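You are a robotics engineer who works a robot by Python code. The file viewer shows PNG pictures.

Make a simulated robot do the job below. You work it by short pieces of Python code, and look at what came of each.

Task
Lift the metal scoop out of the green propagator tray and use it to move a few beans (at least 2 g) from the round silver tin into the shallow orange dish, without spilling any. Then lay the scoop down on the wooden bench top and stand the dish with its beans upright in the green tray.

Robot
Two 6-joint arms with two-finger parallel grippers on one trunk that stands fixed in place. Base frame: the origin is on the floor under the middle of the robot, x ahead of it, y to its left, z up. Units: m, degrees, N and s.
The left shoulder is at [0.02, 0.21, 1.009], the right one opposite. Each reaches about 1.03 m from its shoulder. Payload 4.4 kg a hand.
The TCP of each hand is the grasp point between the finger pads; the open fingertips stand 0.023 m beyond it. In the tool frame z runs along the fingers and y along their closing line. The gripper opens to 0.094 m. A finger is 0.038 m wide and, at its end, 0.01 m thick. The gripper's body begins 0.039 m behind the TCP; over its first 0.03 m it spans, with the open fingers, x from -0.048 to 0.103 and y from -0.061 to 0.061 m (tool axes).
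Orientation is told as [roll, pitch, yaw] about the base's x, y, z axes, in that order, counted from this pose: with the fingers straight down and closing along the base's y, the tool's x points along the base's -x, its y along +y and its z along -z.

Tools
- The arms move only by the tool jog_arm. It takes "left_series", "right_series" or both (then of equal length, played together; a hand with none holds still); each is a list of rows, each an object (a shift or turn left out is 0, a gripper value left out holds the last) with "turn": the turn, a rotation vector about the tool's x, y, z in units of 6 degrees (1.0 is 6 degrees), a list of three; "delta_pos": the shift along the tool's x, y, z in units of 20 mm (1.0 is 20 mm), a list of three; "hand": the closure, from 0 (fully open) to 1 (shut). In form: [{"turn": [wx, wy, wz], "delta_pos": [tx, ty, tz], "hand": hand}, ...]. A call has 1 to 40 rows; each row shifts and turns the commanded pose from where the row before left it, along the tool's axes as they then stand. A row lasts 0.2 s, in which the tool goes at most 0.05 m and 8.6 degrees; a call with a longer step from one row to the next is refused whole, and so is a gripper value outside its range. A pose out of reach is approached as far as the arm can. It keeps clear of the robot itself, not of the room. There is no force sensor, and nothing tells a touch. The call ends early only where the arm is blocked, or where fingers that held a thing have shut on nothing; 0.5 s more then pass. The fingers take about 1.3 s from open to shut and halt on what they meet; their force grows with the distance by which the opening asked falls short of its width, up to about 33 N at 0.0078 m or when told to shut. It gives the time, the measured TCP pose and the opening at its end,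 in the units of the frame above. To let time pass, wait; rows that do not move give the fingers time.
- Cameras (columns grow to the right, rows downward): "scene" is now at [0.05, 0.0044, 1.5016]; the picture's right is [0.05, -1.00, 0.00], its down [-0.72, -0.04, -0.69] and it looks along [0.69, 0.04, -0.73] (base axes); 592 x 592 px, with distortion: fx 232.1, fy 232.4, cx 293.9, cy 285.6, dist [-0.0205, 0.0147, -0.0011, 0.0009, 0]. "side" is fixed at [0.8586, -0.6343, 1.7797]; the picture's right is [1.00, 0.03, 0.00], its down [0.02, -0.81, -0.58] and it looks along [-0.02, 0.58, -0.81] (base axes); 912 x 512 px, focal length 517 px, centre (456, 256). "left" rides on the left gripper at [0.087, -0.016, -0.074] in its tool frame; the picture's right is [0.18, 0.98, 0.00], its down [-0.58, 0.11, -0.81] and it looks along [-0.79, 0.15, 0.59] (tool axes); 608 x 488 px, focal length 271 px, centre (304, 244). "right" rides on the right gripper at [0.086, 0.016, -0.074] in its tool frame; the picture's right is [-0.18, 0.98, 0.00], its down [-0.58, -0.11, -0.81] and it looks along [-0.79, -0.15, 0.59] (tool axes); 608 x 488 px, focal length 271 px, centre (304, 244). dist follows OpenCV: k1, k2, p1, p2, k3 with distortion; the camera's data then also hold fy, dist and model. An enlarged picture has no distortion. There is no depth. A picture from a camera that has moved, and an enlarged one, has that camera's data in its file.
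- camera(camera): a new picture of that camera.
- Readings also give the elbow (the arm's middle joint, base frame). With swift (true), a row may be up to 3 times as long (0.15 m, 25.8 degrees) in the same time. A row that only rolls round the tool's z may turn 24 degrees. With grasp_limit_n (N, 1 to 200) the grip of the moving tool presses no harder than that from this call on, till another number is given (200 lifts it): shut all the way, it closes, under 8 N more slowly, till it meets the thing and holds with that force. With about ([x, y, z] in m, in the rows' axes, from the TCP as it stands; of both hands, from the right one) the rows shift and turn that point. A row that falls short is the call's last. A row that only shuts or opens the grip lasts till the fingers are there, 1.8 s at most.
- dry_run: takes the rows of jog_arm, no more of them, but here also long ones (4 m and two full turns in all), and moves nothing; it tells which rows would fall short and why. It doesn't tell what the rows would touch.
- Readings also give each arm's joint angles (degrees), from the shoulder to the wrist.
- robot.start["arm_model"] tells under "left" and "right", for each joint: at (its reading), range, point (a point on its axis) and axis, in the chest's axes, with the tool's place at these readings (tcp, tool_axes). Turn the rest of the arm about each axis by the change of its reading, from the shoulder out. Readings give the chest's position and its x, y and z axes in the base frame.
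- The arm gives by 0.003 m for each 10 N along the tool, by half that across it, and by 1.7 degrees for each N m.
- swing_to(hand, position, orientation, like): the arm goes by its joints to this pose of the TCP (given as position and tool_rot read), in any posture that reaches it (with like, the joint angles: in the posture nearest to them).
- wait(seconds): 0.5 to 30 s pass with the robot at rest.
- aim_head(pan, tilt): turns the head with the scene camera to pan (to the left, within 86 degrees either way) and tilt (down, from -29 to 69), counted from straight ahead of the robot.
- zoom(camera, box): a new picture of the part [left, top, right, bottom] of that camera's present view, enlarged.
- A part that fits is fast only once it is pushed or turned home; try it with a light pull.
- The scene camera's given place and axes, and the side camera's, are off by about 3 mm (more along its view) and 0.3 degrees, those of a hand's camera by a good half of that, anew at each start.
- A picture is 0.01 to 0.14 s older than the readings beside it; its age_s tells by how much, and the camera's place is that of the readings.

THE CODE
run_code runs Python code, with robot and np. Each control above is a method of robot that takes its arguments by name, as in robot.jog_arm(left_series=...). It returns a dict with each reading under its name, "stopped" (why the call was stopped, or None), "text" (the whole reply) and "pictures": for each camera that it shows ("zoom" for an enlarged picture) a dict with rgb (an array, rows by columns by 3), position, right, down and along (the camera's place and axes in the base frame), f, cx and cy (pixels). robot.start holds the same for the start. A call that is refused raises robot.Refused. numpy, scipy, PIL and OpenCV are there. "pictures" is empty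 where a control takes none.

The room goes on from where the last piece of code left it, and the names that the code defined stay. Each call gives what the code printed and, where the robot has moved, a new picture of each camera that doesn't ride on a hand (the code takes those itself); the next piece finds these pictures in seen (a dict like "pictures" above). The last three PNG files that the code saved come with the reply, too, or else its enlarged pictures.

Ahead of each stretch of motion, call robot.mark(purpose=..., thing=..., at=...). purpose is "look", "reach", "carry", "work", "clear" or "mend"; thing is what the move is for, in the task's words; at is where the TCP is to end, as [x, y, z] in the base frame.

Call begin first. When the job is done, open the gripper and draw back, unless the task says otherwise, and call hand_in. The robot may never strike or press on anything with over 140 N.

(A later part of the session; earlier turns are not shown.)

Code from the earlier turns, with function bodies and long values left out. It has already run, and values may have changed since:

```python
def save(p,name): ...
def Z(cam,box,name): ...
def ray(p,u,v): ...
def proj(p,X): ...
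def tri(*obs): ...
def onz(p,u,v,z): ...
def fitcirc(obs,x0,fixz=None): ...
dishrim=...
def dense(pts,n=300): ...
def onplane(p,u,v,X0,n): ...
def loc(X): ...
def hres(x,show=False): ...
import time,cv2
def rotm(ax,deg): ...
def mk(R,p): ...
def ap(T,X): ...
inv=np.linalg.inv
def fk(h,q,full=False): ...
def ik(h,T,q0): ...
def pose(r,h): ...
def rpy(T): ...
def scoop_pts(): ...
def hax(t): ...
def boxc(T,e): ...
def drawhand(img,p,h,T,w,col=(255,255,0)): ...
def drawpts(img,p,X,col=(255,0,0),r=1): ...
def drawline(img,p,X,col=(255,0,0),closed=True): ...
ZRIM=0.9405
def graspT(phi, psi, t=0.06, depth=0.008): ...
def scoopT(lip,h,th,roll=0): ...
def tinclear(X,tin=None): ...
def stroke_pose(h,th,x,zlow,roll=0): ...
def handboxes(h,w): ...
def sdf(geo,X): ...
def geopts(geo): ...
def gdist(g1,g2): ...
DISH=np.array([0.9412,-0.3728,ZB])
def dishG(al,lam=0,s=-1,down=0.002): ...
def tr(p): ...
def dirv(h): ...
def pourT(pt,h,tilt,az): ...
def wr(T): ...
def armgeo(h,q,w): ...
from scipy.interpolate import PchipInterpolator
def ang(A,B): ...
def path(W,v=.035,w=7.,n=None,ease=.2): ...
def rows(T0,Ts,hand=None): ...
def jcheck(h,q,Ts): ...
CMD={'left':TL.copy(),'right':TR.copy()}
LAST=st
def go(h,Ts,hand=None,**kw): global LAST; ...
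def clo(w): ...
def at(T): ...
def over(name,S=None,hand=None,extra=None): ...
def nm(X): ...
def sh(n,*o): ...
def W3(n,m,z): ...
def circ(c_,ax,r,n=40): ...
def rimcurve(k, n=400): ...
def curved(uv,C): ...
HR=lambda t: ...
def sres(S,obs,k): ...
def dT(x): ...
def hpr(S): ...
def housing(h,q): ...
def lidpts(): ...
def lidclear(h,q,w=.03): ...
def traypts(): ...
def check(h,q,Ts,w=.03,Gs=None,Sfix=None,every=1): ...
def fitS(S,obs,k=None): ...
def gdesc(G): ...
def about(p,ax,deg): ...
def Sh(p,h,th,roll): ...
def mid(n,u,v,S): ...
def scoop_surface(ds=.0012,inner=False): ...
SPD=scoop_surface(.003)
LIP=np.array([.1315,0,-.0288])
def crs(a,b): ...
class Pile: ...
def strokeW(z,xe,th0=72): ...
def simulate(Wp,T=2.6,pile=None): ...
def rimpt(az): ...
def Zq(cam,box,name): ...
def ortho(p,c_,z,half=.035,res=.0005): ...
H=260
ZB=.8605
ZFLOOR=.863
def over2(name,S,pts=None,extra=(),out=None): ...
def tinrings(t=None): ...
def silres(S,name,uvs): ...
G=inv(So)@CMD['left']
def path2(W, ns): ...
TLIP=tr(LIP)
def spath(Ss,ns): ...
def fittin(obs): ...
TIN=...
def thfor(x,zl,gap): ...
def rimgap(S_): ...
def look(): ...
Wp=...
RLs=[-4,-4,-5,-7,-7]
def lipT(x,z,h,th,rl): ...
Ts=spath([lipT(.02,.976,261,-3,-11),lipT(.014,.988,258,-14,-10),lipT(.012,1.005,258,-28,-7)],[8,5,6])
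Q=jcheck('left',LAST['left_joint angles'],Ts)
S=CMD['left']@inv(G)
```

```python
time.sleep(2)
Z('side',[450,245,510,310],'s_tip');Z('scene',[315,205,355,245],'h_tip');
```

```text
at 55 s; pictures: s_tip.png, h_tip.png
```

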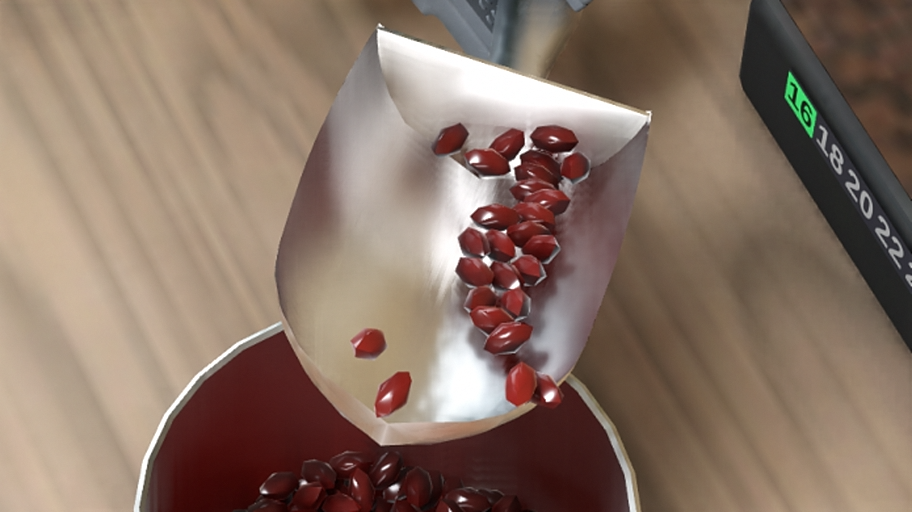

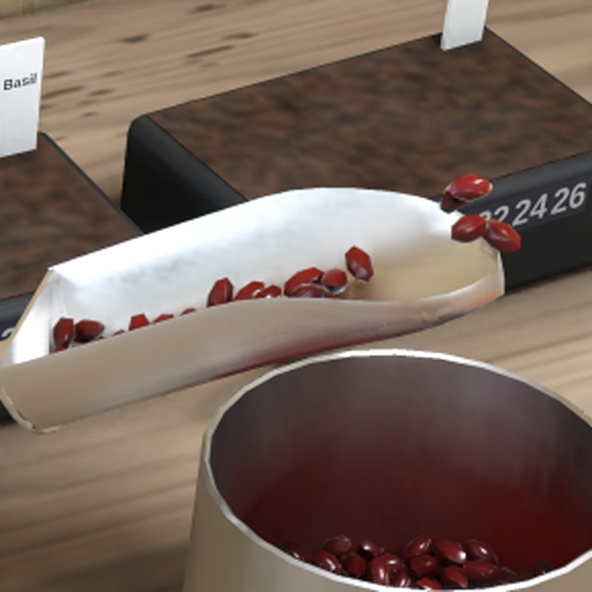

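```python
Sprev=stroke_pose(264,6,.04,ZFLOOR+.096,-7)
for n_,a_,b_ in [('A',(393,393),(503,236)),('B',(520,384),(470,188)),('C',(547,392),(453,200)),('D',(368,343),(470,229)),('E',(508,338),(359,263)),('F',(450,138),(64,333))]:
    X,e=tri(('s_tip',*a_),('h_tip',*b_));L=ap(inv(S),X);print(n_,L,e,'earlier px',proj('s_b',ap(Sprev,L)).round(0))
SPR=np.array([.995,-.527])
def sprayclear(X): return (np.hypot(*(X[:,:2]-SPR).T)-.05).min()
DC=DISH[:2]
az=-32
C1=scoopT([.89,-.225,1.012],267,-14,-7)
C2=scoopT([.922,-.32,.995],277,-3,-3)
C3=scoopT([DC[0]-.004,DC[1]+.008,.972],280,5,3)
Ts=spath([C1,C2,C3],[9,9,6])
Q=jcheck('left',LAST['left_joint angles'],Ts)
q=check('left',LAST['left_joint angles'],Ts,w=.021,Gs=G,every=2)
print('hand-tin',np.round([min(sdf(armgeo('left',q,.021),tinrings()[0]).min(),sdf(housing('left',q),tinrings()[0]).min()-.008) for q in Q],3))
print(robot.dry_run(left_series=rows(CMD['left'],Ts))['text'])
```

```text
A [ 0.1377  0.0004 -0.0205] [0.0002 0.0002] earlier px [420. 379.]
B [ 0.1268  0.0263 -0.0145] [0.0002 0.0002] earlier px [671. 306.]
C [ 0.1197  0.0326 -0.0185] [0.0002 0.0002] earlier px [727. 271.]
D [ 0.1325 -0.0081 -0.0131] [0. 0.] earlier px [357. 297.]
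E [ 0.093   0.0205 -0.0236] [0.0003 0.0003] earlier px [639.  53.]
F [ 0.0185 -0.0075 -0.0124] [0.0052 0.0052] earlier px [ 486. -608.]
left n 24 err 0.1050 min [ -29.   60.    0.   51. -104.    3.   53.] max [-10.  74.   0.  74.  40.  38. 172.] step [ 3.  2.  0.  8. 47.  4. 45.]
 0 [0.817 0.378 0.939] q[52. 40. 22. 54.] e0.000 lid 0.084 tray 0.018 low 0.900 | s-tray 0.156 s-low 0.939 s-tin 0.017 [-101.8  -27.7   -7. ]
 2 [0.813 0.383 0.948] q[53. 33. 19. 60.] e0.000 lid 0.089 tray 0.032 low 0.910 | s-tray 0.165 s-low 0.945 s-tin 0.019 [-100.3  -25.3   -7.2]
 4 [0.806 0.391 0.963] q[57. 18. 14. 74.] e0.000 lid 0.099 tray 0.053 low 0.925 | s-tray 0.180 s-low 0.955 s-tin 0.022 [-98.  -21.6  -7.4]
 6 [0.798 0.402 0.979] q[ 66. -17.   7. 109.] e0.000 lid 0.112 tray 0.077 low 0.941 | s-tray 0.198 s-low 0.966 s-tin 0.027 [-95.3 -17.5  -7.3]
 8 [0.788 0.415 0.992] q[  74. -104.    3.  172.] e0.105 lid 0.129 tray 0.067 low 0.958 | s-tray 0.216 s-low 0.974 s-tin 0.034 [-93. -14.  -7.]
10 [0.779 0.431 1.   ] q[ 73. -97.   9. 172.] e0.077 lid 0.148 tray 0.082 low 0.966 | s-tray 0.234 s-low 0.979 s-tin 0.039 [-90.7 -11.4  -6.5]
12 [0.767 0.45  1.005] q[ 72. -95.  14. 172.] e0.070 lid 0.173 tray 0.106 low 0.971 | s-tray 0.253 s-low 0.981 s-tin 0.045 [-88.2  -8.9  -5.8]
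14 [0.756 0.471 1.008] q[ 69. -93.  20. 172.] e0.064 lid 0.200 tray 0.135 low 0.974 | s-tray 0.274 s-low 0.981 s-tin 0.045 [-85.7  -6.6  -4.9]
16 [0.745 0.492 1.011] q[ 66. -90.  25. 172.] e0.055 lid 0.226 tray 0.163 low 0.977 | s-tray 0.295 s-low 0.981 s-tin 0.042 [-83.7  -4.2  -3.7]
18 [0.737 0.511 1.014] q[ 62. -89.  29. 172.] e0.042 lid 0.248 tray 0.188 low 0.979 | s-tray 0.313 s-low 0.981 s-tin 0.041 [-82.4  -1.5  -2.1]
20 [0.729 0.531 1.015] q[ 57. -89.  34. 172.] e0.030 lid 0.273 tray 0.209 low 0.980 | s-tray 0.332 s-low 0.975 s-tin 0.042 [-81.1   2.    0.5]
22 [0.722 0.546 1.016] q[ 54. -89.  37. 172.] e0.020 lid 0.292 tray 0.223 low 0.980 | s-tray 0.346 s-low 0.967 s-tin 0.047 [-80.1   4.6   2.6]
23 [0.721 0.549 1.016] q[ 53. -89.  38. 172.] e0.019 lid 0.294 tray 0.226 low 0.980 | s-tray 0.348 s-low 0.965 s-tin 0.048 [-80.   5.   3.]
hand-tin [0.087 0.086 0.083 0.079 0.074 0.069 0.063 0.058 0.049 0.053 0.047 0.041 0.035 0.032 0.032 0.034 0.036 0.038 0.04  0.044 0.045 0.044 0.043 0.042
 0.042]
left hand would fall short: row 8, 9, 10, 11, 13, 15, 18, 20, 22 (row 8: the arm can't take that pose from this posture; short by 0.008 m and 2.0 degrees; another posture of the arm reaches the last pose)
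at 55 s; pictures: scene, side
```

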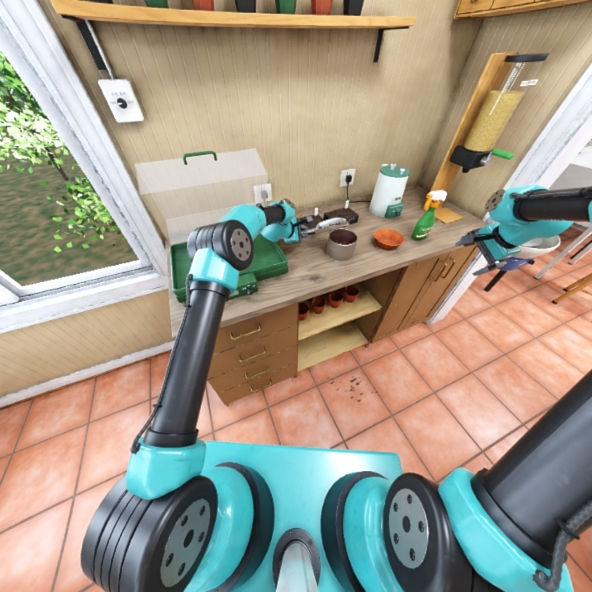

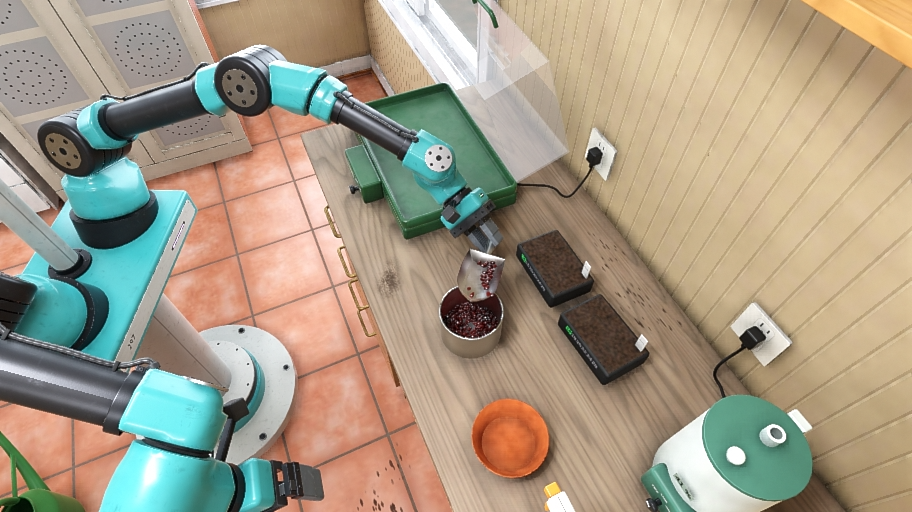

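```python
qn,_=ik('left',CMD['left'],LAST['left_joint angles'])
def jpath(h,qs,ns):
    s=np.r_[0,np.cumsum(ns)].astype(float);Y=np.array(qs);f=PchipInterpolator(np.r_[-1,s,s[-1]+1],np.r_[Y[:1],Y,Y[-1:]])
    Q=f(np.arange(1,s[-1]+1));return [fk(h,q) for q in Q],Q
def dishclear(X):
    r=np.hypot(*(X[:,:2]-DC).T);Pp=np.c_[r,X[:,2]];d=np.full(len(X),9.)
    for A,B in [((0,.864),(.046,.864)),((.046,.864),(.064,.9005))]:
        A=np.array(A);B=np.array(B);t=np.clip((Pp-A)@(B-A)/((B-A)@(B-A)),0,1);d=np.minimum(d,np.linalg.norm(Pp-A-t[:,None]*(B-A),axis=1))
    return d.min()
gR=armgeo('right',LAST['right_joint angles'],.094)
def rep(Ts,Q,every=1):
    for i,(T,q) in enumerate(zip(Ts,Q)):
        if i%every and i<len(Ts)-1: continue
        S_=T@inv(G);X=ap(S_,SPD);g=-S_[2,:3];Y,rr=geopts(housing('left',q));Y=Y-np.outer(rr+.008,[0,0,1]);ob=Y[nm(Y)[:,0]>.51]
        print(i,'lip',ap(S_,LIP).round(3),hpr(S_),'tilt %.0f az %.0f'%(np.degrees(np.arccos(-g[2])),np.degrees(np.arctan2(g[1],g[0]))),q[3:].round(0),'tin %.3f/%.3f dish %.3f low %.3f R %.2f'%(np.abs(tinclear(X[X[:,2]>ZRIM])).min(),min(sdf(armgeo('left',q,.021),tinrings()[0]).min(),sdf(housing('left',q),tinrings()[0]).min()-.008),dishclear(X),ob[:,2].min() if len(ob) else 9,gdist(armgeo('left',q,.021),gR)))
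qa,e1=ik('left',lipT(.018,.978,263,-2,-11)@G,[-15,60,0,67,-38,17,116.])
qb,e2=ik('left',scoopT([.883,-.205,.972],267,9,-7)@G,[-18,57,0,75,-82,20,155.])
qc,e3=ik('left',scoopT([DC[0]-.009,DC[1]+.012,.948],274,15,1)@G,[-30,80,0,42,-85,45,160.])
print(qa,qb,qc,e1,e2,e3)
Ts,Q=jpath('left',[qn,qa,qb,qc],[10,7,14]);rep(Ts,Q,2)
print(robot.dry_run(left_series=rows(CMD['left'],Ts))['text'])
for tilt in (75,90,100,110,120):
    best=[]
    for az in (-15,-20,-25,-30,-35,-40,-45):
        for hp in range(235,290,5):
            q,e=ik('left',pourT([DC[0]-.008,DC[1]+.008,.895],hp,tilt,az)@G,[-33,90,0,40,-140,70,155.])
            if e<1e-3 and q[3]>28 and q[4]>-160 and q[6]<168: best.append((az,hp,*q[[3,4,6]].round().astype(int).tolist()))
    print(tilt,best)
```

```text
[-16.5396  57.6506   0.      69.8999 -43.3897  15.9794 122.4802] [-19.6291  57.8323   0.      72.1296 -76.9967  23.6446 151.4159] [-30.599   79.8763   0.      36.7466 -72.7454  41.3125 145.7742] 3.5827278392257655e-06 3.7976919228243865e-06 3.4814180116011885e-06
0 lip [ 0.87  -0.165  1.002] [-101.7  -27.4   -7.6] tilt 28 az 166 [52. 39. 23. 54.] tin 0.016/0.088 dish 0.178 low 0.959 R 0.43
2 lip [ 0.869 -0.159  0.987] [-99.7 -23.  -11. ] tilt 25 az 156 [55. 26. 21. 65.] tin 0.011/0.100 dish 0.176 low 0.967 R 0.43
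4 lip [ 0.868 -0.151  0.973] [-97.6 -16.  -13.7] tilt 21 az 140 [60.  6. 19. 81.] tin 0.009/0.114 dish 0.178 low 0.989 R 0.43
6 lip [ 0.87  -0.152  0.97 ] [-96.7  -8.9 -13.7] tilt 16 az 124 [ 65. -16.  17. 100.] tin 0.014/0.117 dish 0.177 low 1.024 R 0.42
8 lip [ 0.87  -0.163  0.976] [-96.8  -3.7 -11.9] tilt 12 az 107 [ 69. -36.  16. 116.] tin 0.024/0.110 dish 0.170 low 1.044 R 0.40
10 lip [ 0.871 -0.178  0.978] [-96.9  -0.4 -10.3] tilt 10 az 92 [ 70. -50.  16. 128.] tin 0.031/0.099 dish 0.158 low 1.045 R 0.38
12 lip [ 0.876 -0.19   0.977] [-95.9   3.2  -9.1] tilt 10 az 70 [ 71. -63.  18. 139.] tin 0.035/0.093 dish 0.147 low 1.041 R 0.36
14 lip [ 0.882 -0.198  0.974] [-94.2   6.7  -7.7] tilt 10 az 49 [ 72. -73.  21. 148.] tin 0.031/0.089 dish 0.138 low 1.041 R 0.34
16 lip [ 0.883 -0.205  0.972] [-93.   9.  -7.] tilt 11 az 38 [ 72. -77.  24. 151.] tin 0.026/0.086 dish 0.131 low 1.043 R 0.33
18 lip [ 0.886 -0.219  0.969] [-92.3  10.6  -6.8] tilt 13 az 32 [ 70. -77.  26. 151.] tin 0.022/0.076 dish 0.118 low 1.044 R 0.31
20 lip [ 0.899 -0.244  0.965] [-91.1  12.2  -5.6] tilt 13 az 24 [ 65. -76.  30. 150.] tin 0.025/0.064 dish 0.094 low 1.042 R 0.28
22 lip [ 0.913 -0.274  0.961] [-89.8  13.4  -3.9] tilt 14 az 16 [ 58. -75.  33. 149.] tin 0.030/0.057 dish 0.068 low 1.037 R 0.25
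24 lip [ 0.924 -0.306  0.957] [-88.4  14.3  -2.1] tilt 14 az 8 [ 51. -74.  36. 148.] tin 0.037/0.058 dish 0.051 low 1.030 R 0.21
26 lip [ 0.93  -0.334  0.953] [-87.2  14.8  -0.5] tilt 15 az 2 [ 44. -74.  39. 147.] tin 0.041/0.056 dish 0.050 low 1.023 R 0.19
28 lip [ 0.932 -0.353  0.949] [-86.3  15.    0.6] tilt 15 az -2 [ 39. -73.  41. 146.] tin 0.045/0.051 dish 0.052 low 1.017 R 0.16
30 lip [ 0.932 -0.361  0.948] [-86.  15.   1.] tilt 15 az -4 [ 37. -73.  41. 146.] tin 0.047/0.049 dish 0.052 low 1.015 R 0.16
every row is in reach
75 [(-25, 240, 29, -159, 164), (-25, 245, 32, -150, 156), (-25, 250, 33, -142, 149), (-25, 255, 30, -134, 142), (-30, 250, 39, -157, 165), (-30, 255, 39, -149, 159), (-30, 260, 37, -142, 153), (-30, 265, 33, -135, 147), (-35, 260, 43, -153, 166), (-35, 265, 42, -146, 160), (-35, 270, 38, -140, 155), (-35, 275, 30, -134, 148), (-40, 270, 44, -149, 166), (-40, 275, 41, -143, 161), (-40, 280, 34, -138, 155), (-45, 280, 42, -146, 166), (-45, 285, 35, -140, 160)]
90 [(-20, 240, 32, -156, 146), (-25, 250, 36, -154, 148), (-25, 255, 30, -146, 140), (-30, 255, 41, -159, 155), (-30, 260, 37, -152, 148), (-35, 265, 40, -156, 155), (-35, 270, 34, -150, 148), (-40, 270, 42, -159, 160), (-40, 275, 36, -153, 154), (-45, 280, 37, -156, 159)]
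100 [(-20, 245, 30, -154, 136), (-25, 255, 28, -153, 136), (-30, 260, 35, -159, 144), (-35, 270, 29, -156, 143)]
110 []
120 []
at 55 s; pictures: scene, side
```

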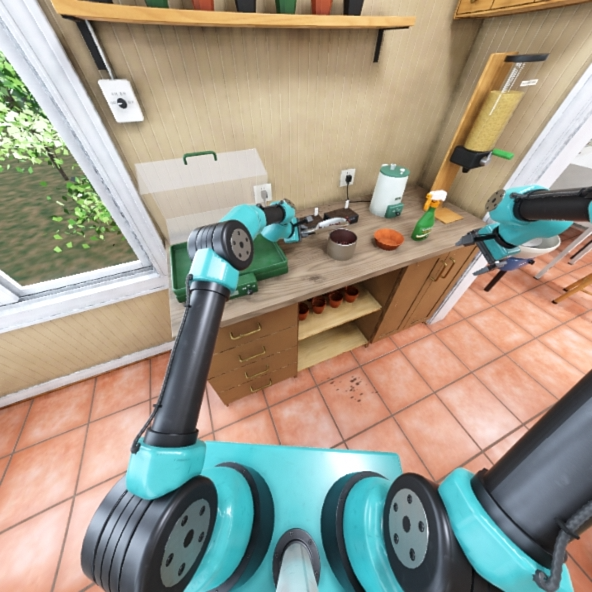

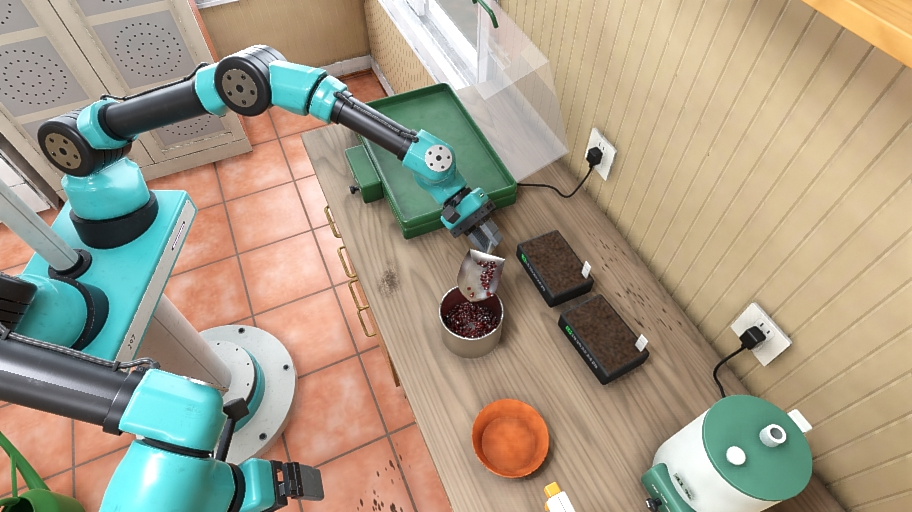

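```python
Ts=spath([lipT(.014,.988,259,-14,-11),lipT(.02,.977,263,-2,-11.5),scoopT([.874,-.185,.968],268,9,-8)],[5,6,6])
Q=jcheck('left',LAST['left_joint angles'],Ts);rep(Ts,Q[1:],3)
assert np.abs(np.diff(Q,axis=0)).max()<13.5
robot.mark(purpose='carry',thing='beans in the metal scoop',at=at(Ts[-1]))
go('left',Ts)
S=CMD['left']@inv(G);time.sleep(1)
Z('side',[432,245,512,350],'s_tip');Z('scene',[320,212,366,258],'h_tip');
```

```text
left n 17 err 0.0001 min [-18.  55.   0.  51. -81.  17.  53.] max [-10.  65.   0.  77.  40.  23. 156.] step [ 1.  1.  0.  3. 10.  2.  9.]
0 lip [ 0.871 -0.166  1.004] [-101.9  -26.9   -7.4] tilt 28 az 166 [52. 38. 23. 55.] tin 0.017/0.088 dish 0.178 low 0.961 R 0.43
3 lip [ 0.871 -0.167  0.991] [-101.1  -17.   -10.4] tilt 20 az 149 [54. 13. 22. 74.] tin 0.020/0.096 dish 0.171 low 0.996 R 0.42
6 lip [ 0.87  -0.169  0.984] [-100.2   -9.7  -11.5] tilt 15 az 130 [59. -7. 20. 89.] tin 0.023/0.100 dish 0.167 low 1.026 R 0.40
9 lip [ 0.87  -0.172  0.979] [-97.8  -3.9 -11.6] tilt 12 az 109 [ 67. -32.  17. 112.] tin 0.026/0.101 dish 0.163 low 1.046 R 0.39
12 lip [ 0.871 -0.178  0.973] [-95.1   2.6 -10.5] tilt 11 az 76 [ 73. -62.  18. 139.] tin 0.030/0.101 dish 0.157 low 1.040 R 0.37
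15 lip [ 0.874 -0.184  0.968] [-92.3   8.5  -8.3] tilt 12 az 44 [ 76. -79.  23. 154.] tin 0.034/0.100 dish 0.149 low 1.041 R 0.35
16 lip [ 0.874 -0.185  0.968] [-92.   9.  -8.] tilt 12 az 41 [ 77. -81.  23. 156.] tin 0.034/0.100 dish 0.149 low 1.041 R 0.35
left t 58.6 stopped None pos [0.8714, 0.0059, 1.027] rot [-46.8, -6.6, 78.3] w 0.0211 q [-18.3, 55.3, 0.0, 77.0, -81.5, 23.1, 156.5]
   off [-0.     -0.0002 -0.0003] [-0.16 -0.17 -0.1 ]
at 60 s; pictures: scene, side, s_tip.png, h_tip.png
```

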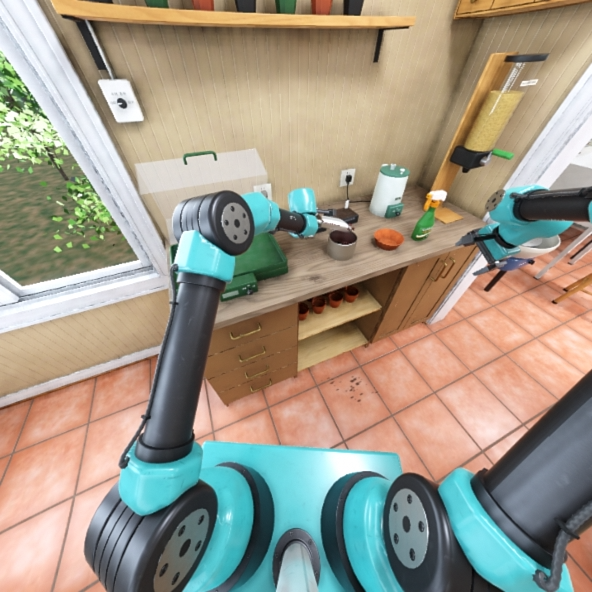

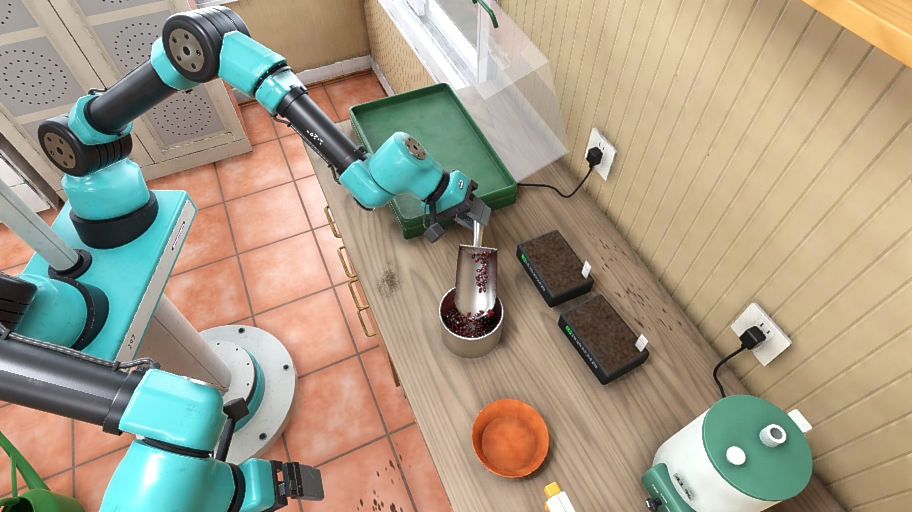

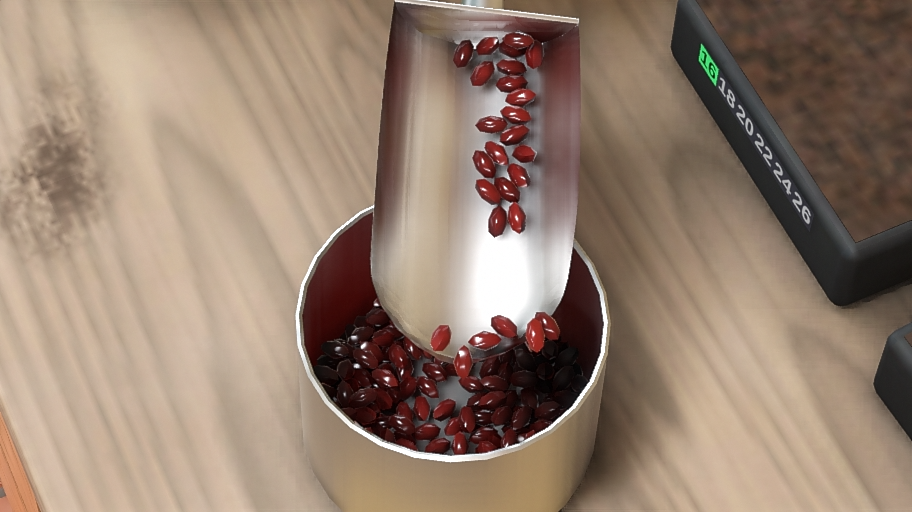

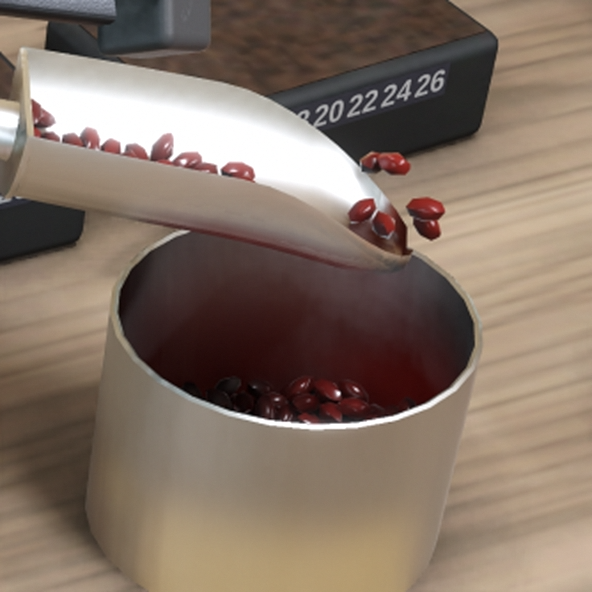

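```python
C2=scoopT([.905,-.275,.974],272,6,-7)
C3=scoopT([DC[0]-.009,DC[1]+.012,.958],275,10,-2)
Ts=[x@inv(TLIP)@G for x in path([CMD['left']@inv(G)@TLIP,C2@TLIP,C3@TLIP],n=18,ease=.3)]
Q=jcheck('left',LAST['left_joint angles'],Ts);rep(Ts,Q[1:],3)
txt=robot.dry_run(left_series=rows(CMD['left'],Ts))['text'];print(txt)
assert 'every row' in txt and np.abs(np.diff(Q,axis=0)).max()<8 and Q[:,6].max()<169
assert min(np.abs(tinclear(ap(T@inv(G),SPD))).min() for T in Ts)>.015
robot.mark(purpose='carry',thing='beans to the shallow orange dish',at=at(Ts[-1]))
go('left',Ts)
S=CMD['left']@inv(G)
Z('side',[440,330,570,490],'s_tip');Z('scene',[355,205,415,265],'h_tip');
```

```text
left n 18 err 0.0001 min [-30.  55.   0.  39. -82.  23. 148.] max [-18.  79.   0.  77. -69.  40. 156.] step [1. 2. 0. 4. 1. 2. 1.]
0 lip [ 0.875 -0.187  0.968] [-91.9   8.9  -8. ] tilt 12 az 42 [ 76. -80.  23. 156.] tin 0.034/0.098 dish 0.147 low 1.041 R 0.34
3 lip [ 0.882 -0.206  0.971] [-90.9   7.6  -7.9] tilt 11 az 46 [ 74. -79.  24. 156.] tin 0.025/0.082 dish 0.130 low 1.040 R 0.33
6 lip [ 0.895 -0.245  0.974] [-89.1   6.3  -7.5] tilt 10 az 50 [ 69. -76.  27. 156.] tin 0.030/0.055 dish 0.099 low 1.036 R 0.29
9 lip [ 0.909 -0.287  0.974] [-87.6   6.1  -6.7] tilt 9 az 48 [ 61. -72.  31. 155.] tin 0.035/0.048 dish 0.073 low 1.033 R 0.25
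12 lip [ 0.922 -0.328  0.967] [-86.1   7.6  -4.5] tilt 9 az 30 [ 51. -71.  35. 153.] tin 0.037/0.051 dish 0.061 low 1.026 R 0.20
15 lip [ 0.931 -0.355  0.96 ] [-85.2   9.5  -2.5] tilt 10 az 14 [ 41. -69.  39. 149.] tin 0.043/0.047 dish 0.059 low 1.020 R 0.17
17 lip [ 0.932 -0.361  0.958] [-85.  10.  -2.] tilt 10 az 11 [ 39. -69.  40. 148.] tin 0.045/0.045 dish 0.059 low 1.019 R 0.17
every row is in reach
left t 63.4 stopped None pos [0.9014, -0.174, 1.0185] rot [-52.6, -8.6, 85.0] w 0.0211 q [-30.3, 78.1, 0.0, 39.9, -69.7, 39.8, 149.3]
   off [-0.0021 -0.0014 -0.001 ] [-0.14 -0.27 -0.19]
at 63 s; pictures: scene, side, s_tip.png, h_tip.png
```

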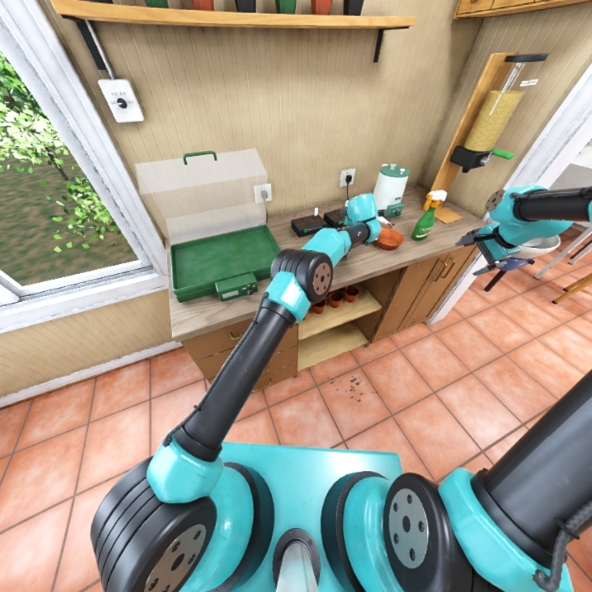

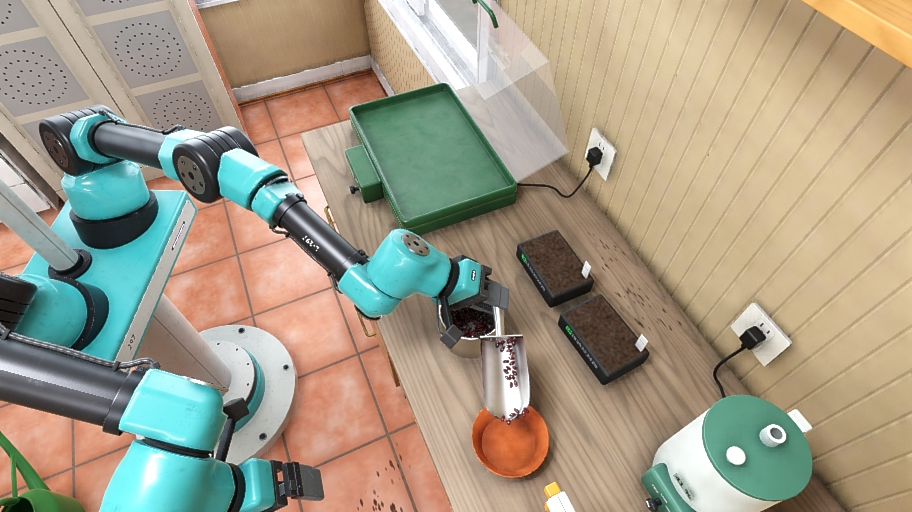

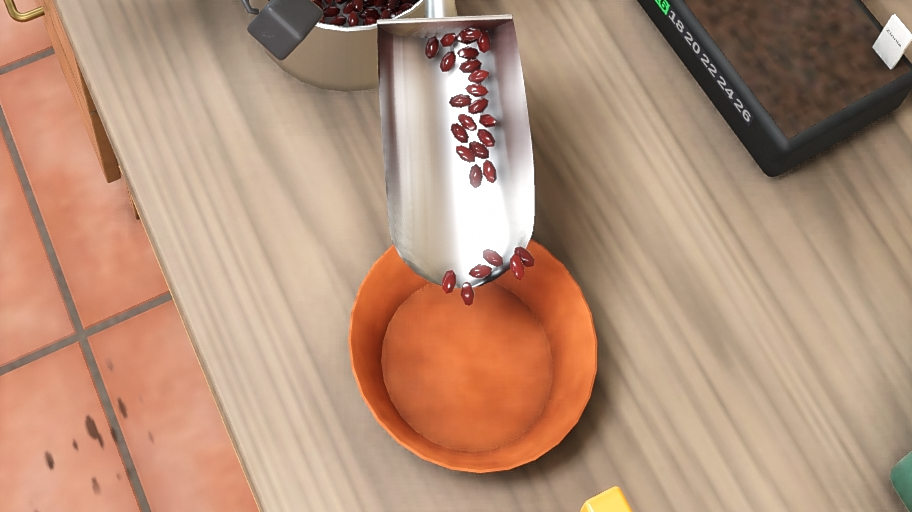

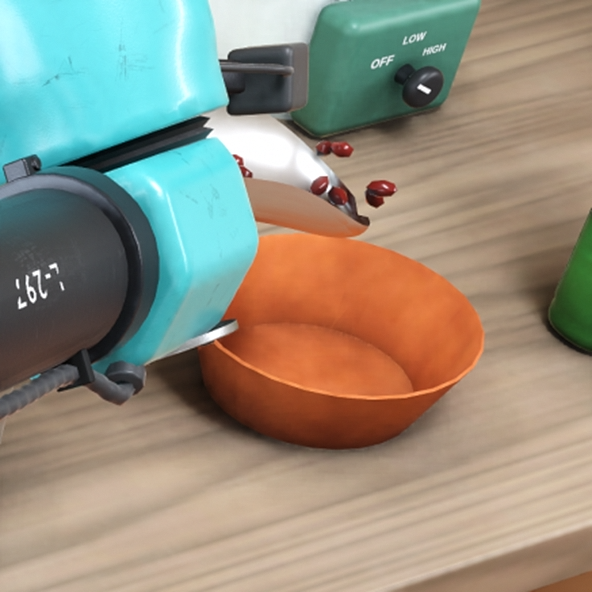

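```python
dishrim2=[('s_dish',dishrim[0][1]),('h_tip',[(484,337),(375,399),(290,233),(400,255),(460,292),(270,375),(450,380)])]
print(fitcirc(dishrim2,[.94,-.37,.9,.065]))
def pourL(dx,dy,z,hp,tilt,az):
    S_=pourT([0,0,0],hp,tilt,az);S_[:3,3]+=np.array([DC[0]+dx,DC[1]+dy,z])-ap(S_,LIP);return S_
PW=[(-.007,.022,.914,276,16,-12),(-.006,.022,.902,274,28,-27),(-.005,.018,.895,271,42,-31),(-.003,.012,.893,268,58,-32),(-.002,.010,.894,265,75,-32)]
Ts=spath([pourL(*w) for w in PW],[7,9,7,6,6])
Q=jcheck('left',LAST['left_joint angles'],Ts);rep(Ts,Q[1:],2)
print(robot.dry_run(left_series=rows(CMD['left'],Ts))['text'])
```

```text
(array([ 0.9417, -0.3721,  0.9015,  0.0644]), np.float64(0.0018013971585209426))
left n 35 err 0.0001 min [ -32.   77.    0.   39. -143.   39.  149.] max [-29.  83.   0.  51. -70.  55. 168.] step [0. 0. 0. 2. 4. 1. 3.]
0 lip [ 0.932 -0.36   0.956] [-85.   10.2  -1.8] tilt 10 az 10 [ 39. -70.  40. 149.] tin 0.044/0.044 dish 0.057 low 1.016 R 0.17
2 lip [ 0.933 -0.357  0.942] [-84.6  11.6  -0.5] tilt 12 az 3 [ 43. -75.  39. 153.] tin 0.034/0.036 dish 0.044 low 1.001 R 0.17
4 lip [ 0.934 -0.353  0.925] [-84.1  13.6   1.4] tilt 14 az -6 [ 46. -82.  39. 159.] tin 0.024/0.027 dish 0.027 low 0.984 R 0.17
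6 lip [ 0.934 -0.351  0.914] [-83.5  15.6   3.4] tilt 16 az -12 [ 48. -88.  40. 163.] tin 0.020/0.021 dish 0.017 low 0.973 R 0.17
8 lip [ 0.934 -0.351  0.91 ] [-83.2  17.5   5.3] tilt 18 az -16 [ 49. -91.  41. 164.] tin 0.021/0.020 dish 0.015 low 0.970 R 0.17
10 lip [ 0.935 -0.351  0.907] [-83.1  19.3   7.5] tilt 21 az -20 [ 50. -95.  41. 165.] tin 0.022/0.020 dish 0.013 low 0.967 R 0.17
12 lip [ 0.935 -0.351  0.905] [-83.2  21.4   9.8] tilt 23 az -23 [ 50. -99.  42. 167.] tin 0.024/0.022 dish 0.013 low 0.965 R 0.16
14 lip [ 0.935 -0.351  0.903] [-83.1  23.5  12.3] tilt 26 az -26 [  51. -103.   43.  167.] tin 0.026/0.023 dish 0.012 low 0.963 R 0.16
16 lip [ 0.935 -0.351  0.901] [-82.9  26.   14.9] tilt 30 az -28 [  51. -107.   43.  168.] tin 0.029/0.025 dish 0.011 low 0.962 R 0.16
18 lip [ 0.936 -0.352  0.898] [-82.5  28.7  17.9] tilt 33 az -29 [  51. -110.   44.  168.] tin 0.033/0.026 dish 0.011 low 0.960 R 0.16
20 lip [ 0.936 -0.353  0.896] [-82.   31.8  21.2] tilt 38 az -30 [  50. -114.   45.  167.] tin 0.038/0.029 dish 0.011 low 0.955 R 0.15
22 lip [ 0.936 -0.355  0.895] [-81.   35.   24.9] tilt 42 az -31 [  50. -118.   47.  166.] tin 0.044/0.033 dish 0.011 low 0.951 R 0.15
24 lip [ 0.937 -0.357  0.894] [-79.5  38.5  29.3] tilt 47 az -32 [  49. -122.   48.  165.] tin 0.051/0.038 dish 0.011 low 0.947 R 0.15
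26 lip [ 0.938 -0.359  0.893] [-77.3  42.3  34.4] tilt 52 az -32 [  48. -126.   49.  163.] tin 0.060/0.044 dish 0.011 low 0.942 R 0.15
28 lip [ 0.938 -0.361  0.893] [-74.3  46.   40.3] tilt 58 az -32 [  47. -130.   51.  162.] tin 0.068/0.051 dish 0.011 low 0.937 R 0.14
30 lip [ 0.939 -0.362  0.893] [-69.4  50.1  48.5] tilt 65 az -32 [  46. -135.   53.  160.] tin 0.078/0.060 dish 0.011 low 0.937 R 0.13
32 lip [ 0.939 -0.363  0.894] [-63.   53.6  58.2] tilt 72 az -32 [  46. -140.   54.  158.] tin 0.088/0.070 dish 0.010 low 0.931 R 0.12
34 lip [ 0.939 -0.363  0.894] [-59.5  55.   63.2] tilt 75 az -32 [  46. -143.   55.  157.] tin 0.092/0.074 dish 0.010 low 0.928 R 0.11
every row is in reach
at 63 s; pictures: scene, side
```

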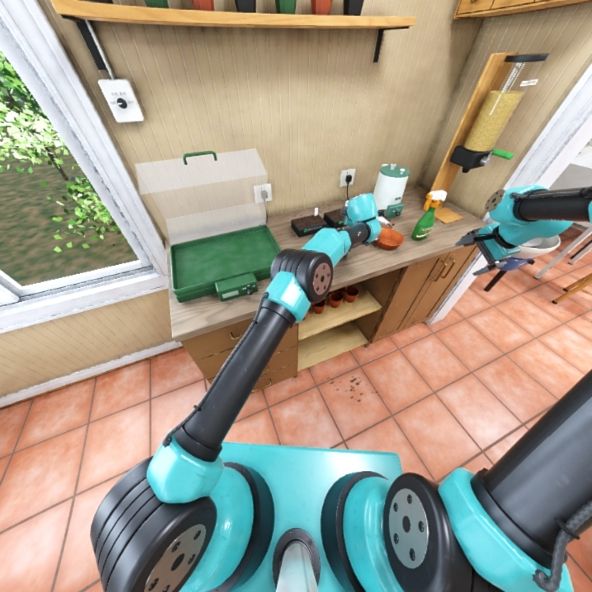

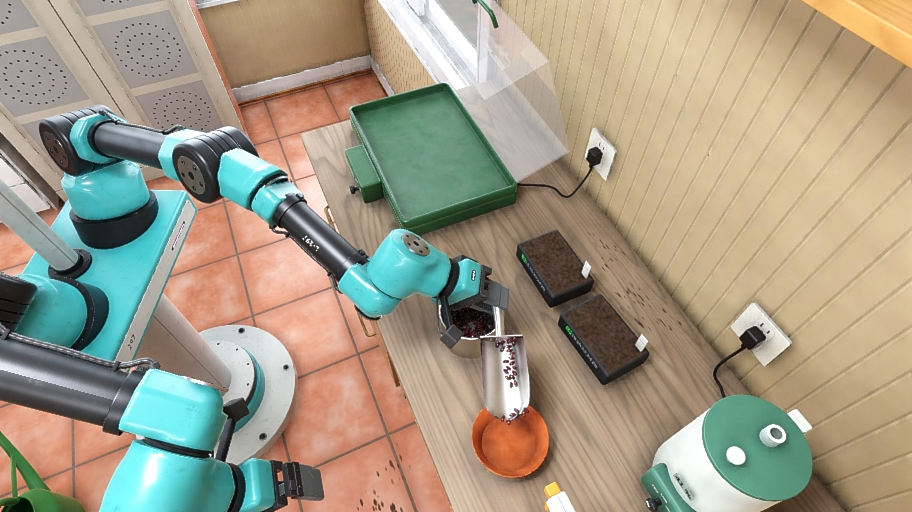

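```python
DC=np.array([.9415,-.3724])
PW=[(-.006,.022,.914,275,16,-8),(-.005,.022,.902,272,28,-22),(-.004,.018,.895,268,42,-26),(-.002,.012,.893,264,58,-28),(-.001,.010,.894,260,76,-29)]
Ts=spath([pourL(*w) for w in PW],[7,10,7,6,7])
Q=jcheck('left',LAST['left_joint angles'],Ts);rep(Ts,Q[1:],4)
txt=robot.dry_run(left_series=rows(CMD['left'],Ts))['text'];print(txt)
assert 'every row' in txt and Q[:,6].max()<168 and Q[:,3].min()>30 and min(dishclear(ap(T@inv(G),SPD)) for T in Ts)>.008
robot.mark(purpose='work',thing='beans into the shallow orange dish',at=at(Ts[-1]))
go('left',Ts)
S=CMD['left']@inv(G);time.sleep(1)
Z('side',[455,375,565,490],'s_tip');Z('scene',[360,210,415,265],'h_tip');
```

```text
left n 37 err 0.0001 min [ -31.   78.    0.   39. -143.   39.  148.] max [-29.  83.   0.  45. -69.  50. 159.] step [0. 0. 0. 1. 3. 1. 2.]
0 lip [ 0.932 -0.36   0.956] [-85.   10.2  -1.9] tilt 10 az 10 [ 39. -69.  40. 148.] tin 0.044/0.044 dish 0.057 low 1.017 R 0.17
4 lip [ 0.935 -0.352  0.925] [-84.8  13.8   0.7] tilt 14 az -3 [ 44. -79.  39. 155.] tin 0.025/0.026 dish 0.027 low 0.987 R 0.17
8 lip [ 0.936 -0.35   0.91 ] [-84.7  17.6   3.8] tilt 18 az -12 [ 45. -86.  40. 158.] tin 0.022/0.023 dish 0.015 low 0.975 R 0.17
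12 lip [ 0.936 -0.35   0.906] [-85.1  21.4   7.2] tilt 22 az -18 [ 45. -92.  41. 158.] tin 0.025/0.026 dish 0.013 low 0.971 R 0.16
16 lip [ 0.936 -0.35   0.902] [-85.4  25.8  11.3] tilt 28 az -22 [ 45. -98.  41. 159.] tin 0.030/0.032 dish 0.013 low 0.970 R 0.16
20 lip [ 0.937 -0.352  0.897] [-85.4  31.7  16.5] tilt 35 az -25 [  44. -105.   42.  158.] tin 0.039/0.038 dish 0.012 low 0.968 R 0.15
24 lip [ 0.938 -0.355  0.895] [-84.2  38.8  23.5] tilt 44 az -26 [  43. -113.   43.  156.] tin 0.053/0.046 dish 0.014 low 0.964 R 0.15
28 lip [ 0.939 -0.36   0.893] [-80.4  46.7  33.9] tilt 55 az -28 [  42. -123.   45.  154.] tin 0.070/0.057 dish 0.014 low 0.953 R 0.14
32 lip [ 0.94  -0.362  0.893] [-71.6  54.2  49.4] tilt 68 az -29 [  42. -135.   48.  154.] tin 0.086/0.070 dish 0.013 low 0.940 R 0.12
36 lip [ 0.94  -0.362  0.894] [-62.6  58.1  62.8] tilt 76 az -29 [  43. -143.   50.  154.] tin 0.096/0.080 dish 0.012 low 0.931 R 0.11
every row is in reach
left t 71.1 stopped None pos [0.8653, -0.2849, 1.0618] rot [-107.3, -65.7, 104.3] w 0.0211 q [-31.2, 83.1, 0.0, 43.4, -143.2, 49.7, 154.2]
   off [-0.0006 -0.001  -0.0004] [-0.18  0.01 -0.27]
at 71 s; pictures: scene, side, s_tip.png, h_tip.png
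```

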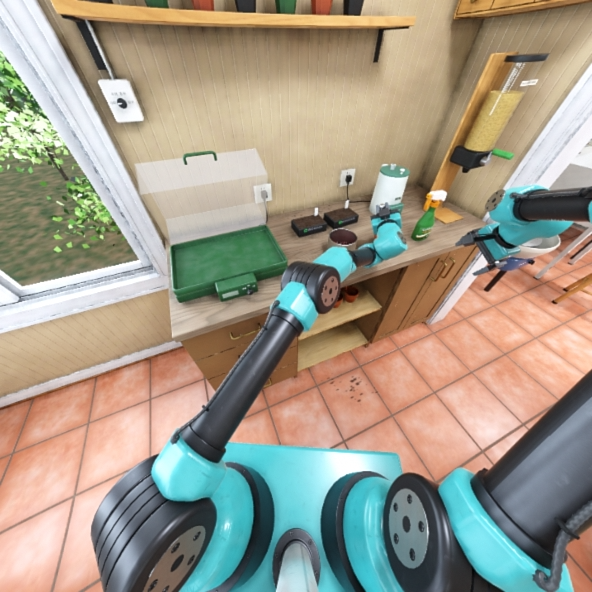

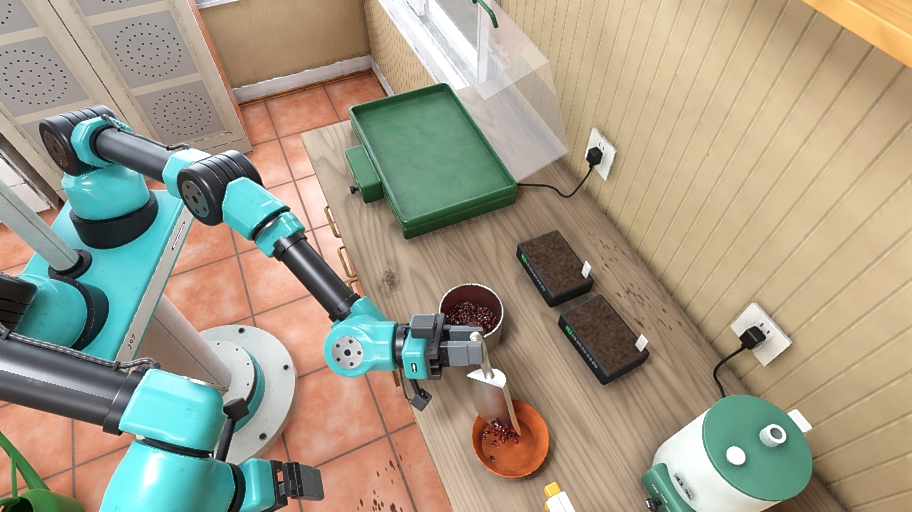

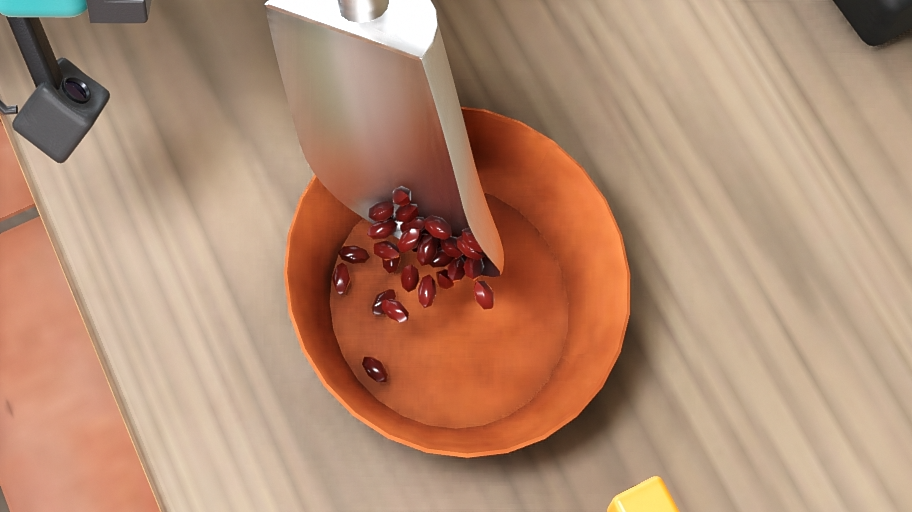

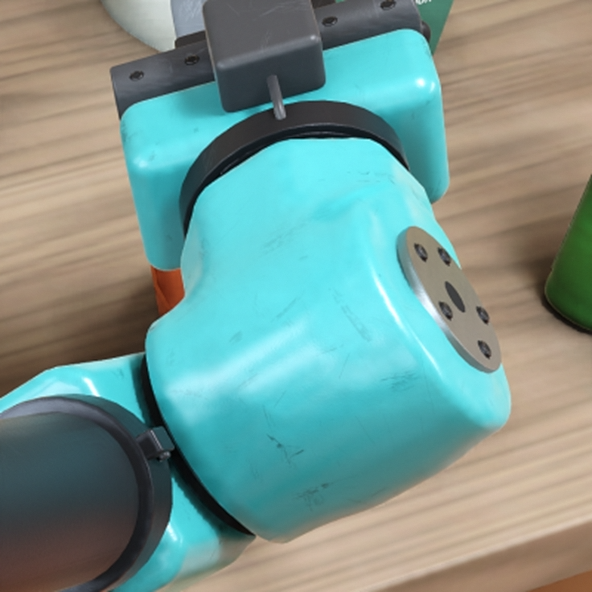

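```python
qn=np.array(LAST['left_joint angles'],float)
def benchclear(q,h='left'):
    Y,rr=geopts(housing(h,q));X,_=geopts((armgeo(h,q,.021)[0],[]));Y=np.r_[Y,X];rr=np.r_[rr+.008,np.zeros(len(X))];L=nm(Y)
    return (np.hypot(np.maximum(.55-L[:,0],0),np.maximum(L[:,2]-ZB,0))-rr).min()
for tilt in (90,100,108,115,122,130):
    best=[]
    for az in (0,-10,-20,-30,-40,-50,-60):
        for hp in range(215,305,5):
            S_=pourT([DC[0]-.010,DC[1]+.008,.895],hp,tilt,az)
            q,e=ik('left',S_@G,[-33,92,0,38,-152,70,140.])
            if e<1e-3: best.append((az,hp,*q[3:].round().astype(int).tolist(),round(float(gdist(armgeo('left',q,.021),gR)),2),round(float(benchclear(q)),3)))
    print(tilt,best)
Z('side',[475,410,535,470],'s_b');
```

```text
90 [(-20, 240, 34, -156, 34, 146, 0.08, 0.093), (-20, 245, 30, -146, 37, 137, 0.07, 0.089), (-30, 215, 6, -60, -30, 56, 0.15, 0.056), (-30, 255, 42, -159, 51, 155, 0.09, 0.059), (-30, 260, 38, -152, 53, 149, 0.08, 0.063), (-30, 265, 30, -145, 54, 141, 0.07, 0.071), (-40, 270, 43, -159, 65, 160, 0.11, 0.034), (-40, 275, 37, -154, 66, 154, 0.09, 0.043), (-40, 280, 26, -147, 65, 146, 0.08, 0.049), (-50, 280, 43, -163, 75, 168, 0.13, 0.004), (-50, 285, 37, -158, 76, 163, 0.12, 0.013), (-50, 290, 26, -153, 74, 156, 0.11, 0.019), (-60, 295, 30, -161, 82, 169, 0.14, -0.008)]
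100 [(-10, 225, 23, -154, 23, 130, 0.05, 0.098), (-20, 240, 37, -164, 41, 145, 0.06, 0.077), (-20, 245, 31, -155, 42, 136, 0.05, 0.076), (-30, 260, 36, -159, 56, 145, 0.07, 0.054), (-30, 265, 24, -151, 55, 136, 0.06, 0.062), (-40, 275, 34, -161, 67, 149, 0.09, 0.034)]
108 [(-10, 225, 30, -163, 31, 133, 0.04, 0.083), (-20, 245, 31, -160, 46, 134, 0.05, 0.066)]
115 [(-10, 230, 21, -157, 35, 120, 0.02, 0.07)]
122 [(-10, 230, 22, -163, 39, 119, 0.02, 0.056)]
130 []
at 71 s; pictures: s_b.png
```

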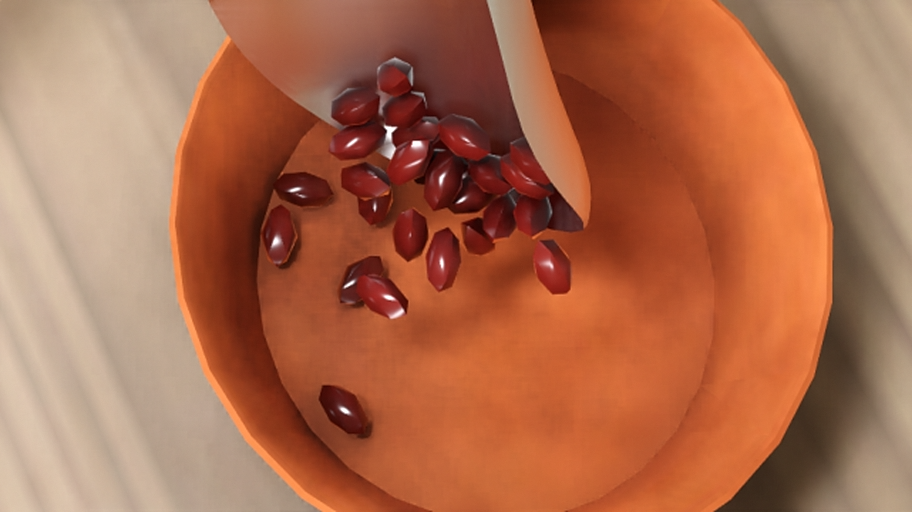

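```python
Ss=[pourT([DC[0]-.011,DC[1]+.014,.896],251,90,-24),pourT([DC[0]-.011,DC[1]+.013,.898],243,106,-19)]
Ts=spath(Ss,[7,8])
Q=jcheck('left',LAST['left_joint angles'],Ts);rep(Ts,Q[1:],2)
txt=robot.dry_run(left_series=rows(CMD['left'],Ts))['text'];print(txt)
assert 'every row' in txt and Q[:,4].min()>-163 and min(dishclear(ap(T@inv(G),SPD)) for T in Ts)>.006
robot.mark(purpose='work',thing='beans into the shallow orange dish',at=at(Ts[-1]))
go('left',Ts)
S=CMD['left']@inv(G);time.sleep(1)
Z('side',[455,375,565,490],'s_tip');Z('scene',[360,210,415,265],'h_tip');Z('right',[150,100,450,300],'r_tip');
```

```text
left n 15 err 0.0001 min [ -33.   83.    0.   35. -160.   45.  135.] max [ -31.   88.    0.   43. -143.   50.  154.] step [0. 0. 0. 1. 2. 1. 2.]
0 lip [ 0.941 -0.362  0.894] [-62.1  58.4  63.6] tilt 77 az -29 [  43. -143.   50.  153.] tin 0.097/0.081 dish 0.012 low 0.931 R 0.11
2 lip [ 0.941 -0.363  0.896] [-58.5  60.8  69.3] tilt 80 az -28 [  41. -145.   48.  151.] tin 0.103/0.084 dish 0.014 low 0.933 R 0.10
4 lip [ 0.942 -0.364  0.898] [-51.6  63.9  79.1] tilt 85 az -26 [  39. -148.   47.  148.] tin 0.111/0.086 dish 0.016 low 0.935 R 0.09
6 lip [ 0.942 -0.364  0.899] [-43.  66.  90.] tilt 90 az -24 [  37. -151.   45.  145.] tin 0.118/0.089 dish 0.017 low 0.935 R 0.08
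8 lip [ 0.942 -0.365  0.9  ] [-32.6  67.  102.2] tilt 95 az -22 [  36. -154.   45.  142.] tin 0.123/0.094 dish 0.017 low 0.933 R 0.07
10 lip [ 0.941 -0.365  0.9  ] [-20.3  66.9 116.3] tilt 100 az -21 [  35. -156.   45.  139.] tin 0.128/0.100 dish 0.016 low 0.929 R 0.06
12 lip [ 0.94  -0.365  0.901] [-10.9  66.  127.2] tilt 104 az -20 [  35. -159.   45.  136.] tin 0.131/0.104 dish 0.015 low 0.925 R 0.05
14 lip [ 0.939 -0.365  0.901] [ -7.3  65.4 131.4] tilt 106 az -19 [  35. -160.   45.  135.] tin 0.132/0.106 dish 0.015 low 0.923 R 0.05
every row is in reach
left t 74.6 stopped None pos [0.8297, -0.3631, 1.0677] rot [155.4, -72.2, -168.7] w 0.0211 q [-33.3, 88.0, 0.0, 35.1, -160.0, 45.6, 135.7]
   off [-0.0011  0.     -0.0012] [-0.26 -0.14  0.01]
at 75 s; pictures: scene, side, s_tip.png, h_tip.png, r_tip.png
```

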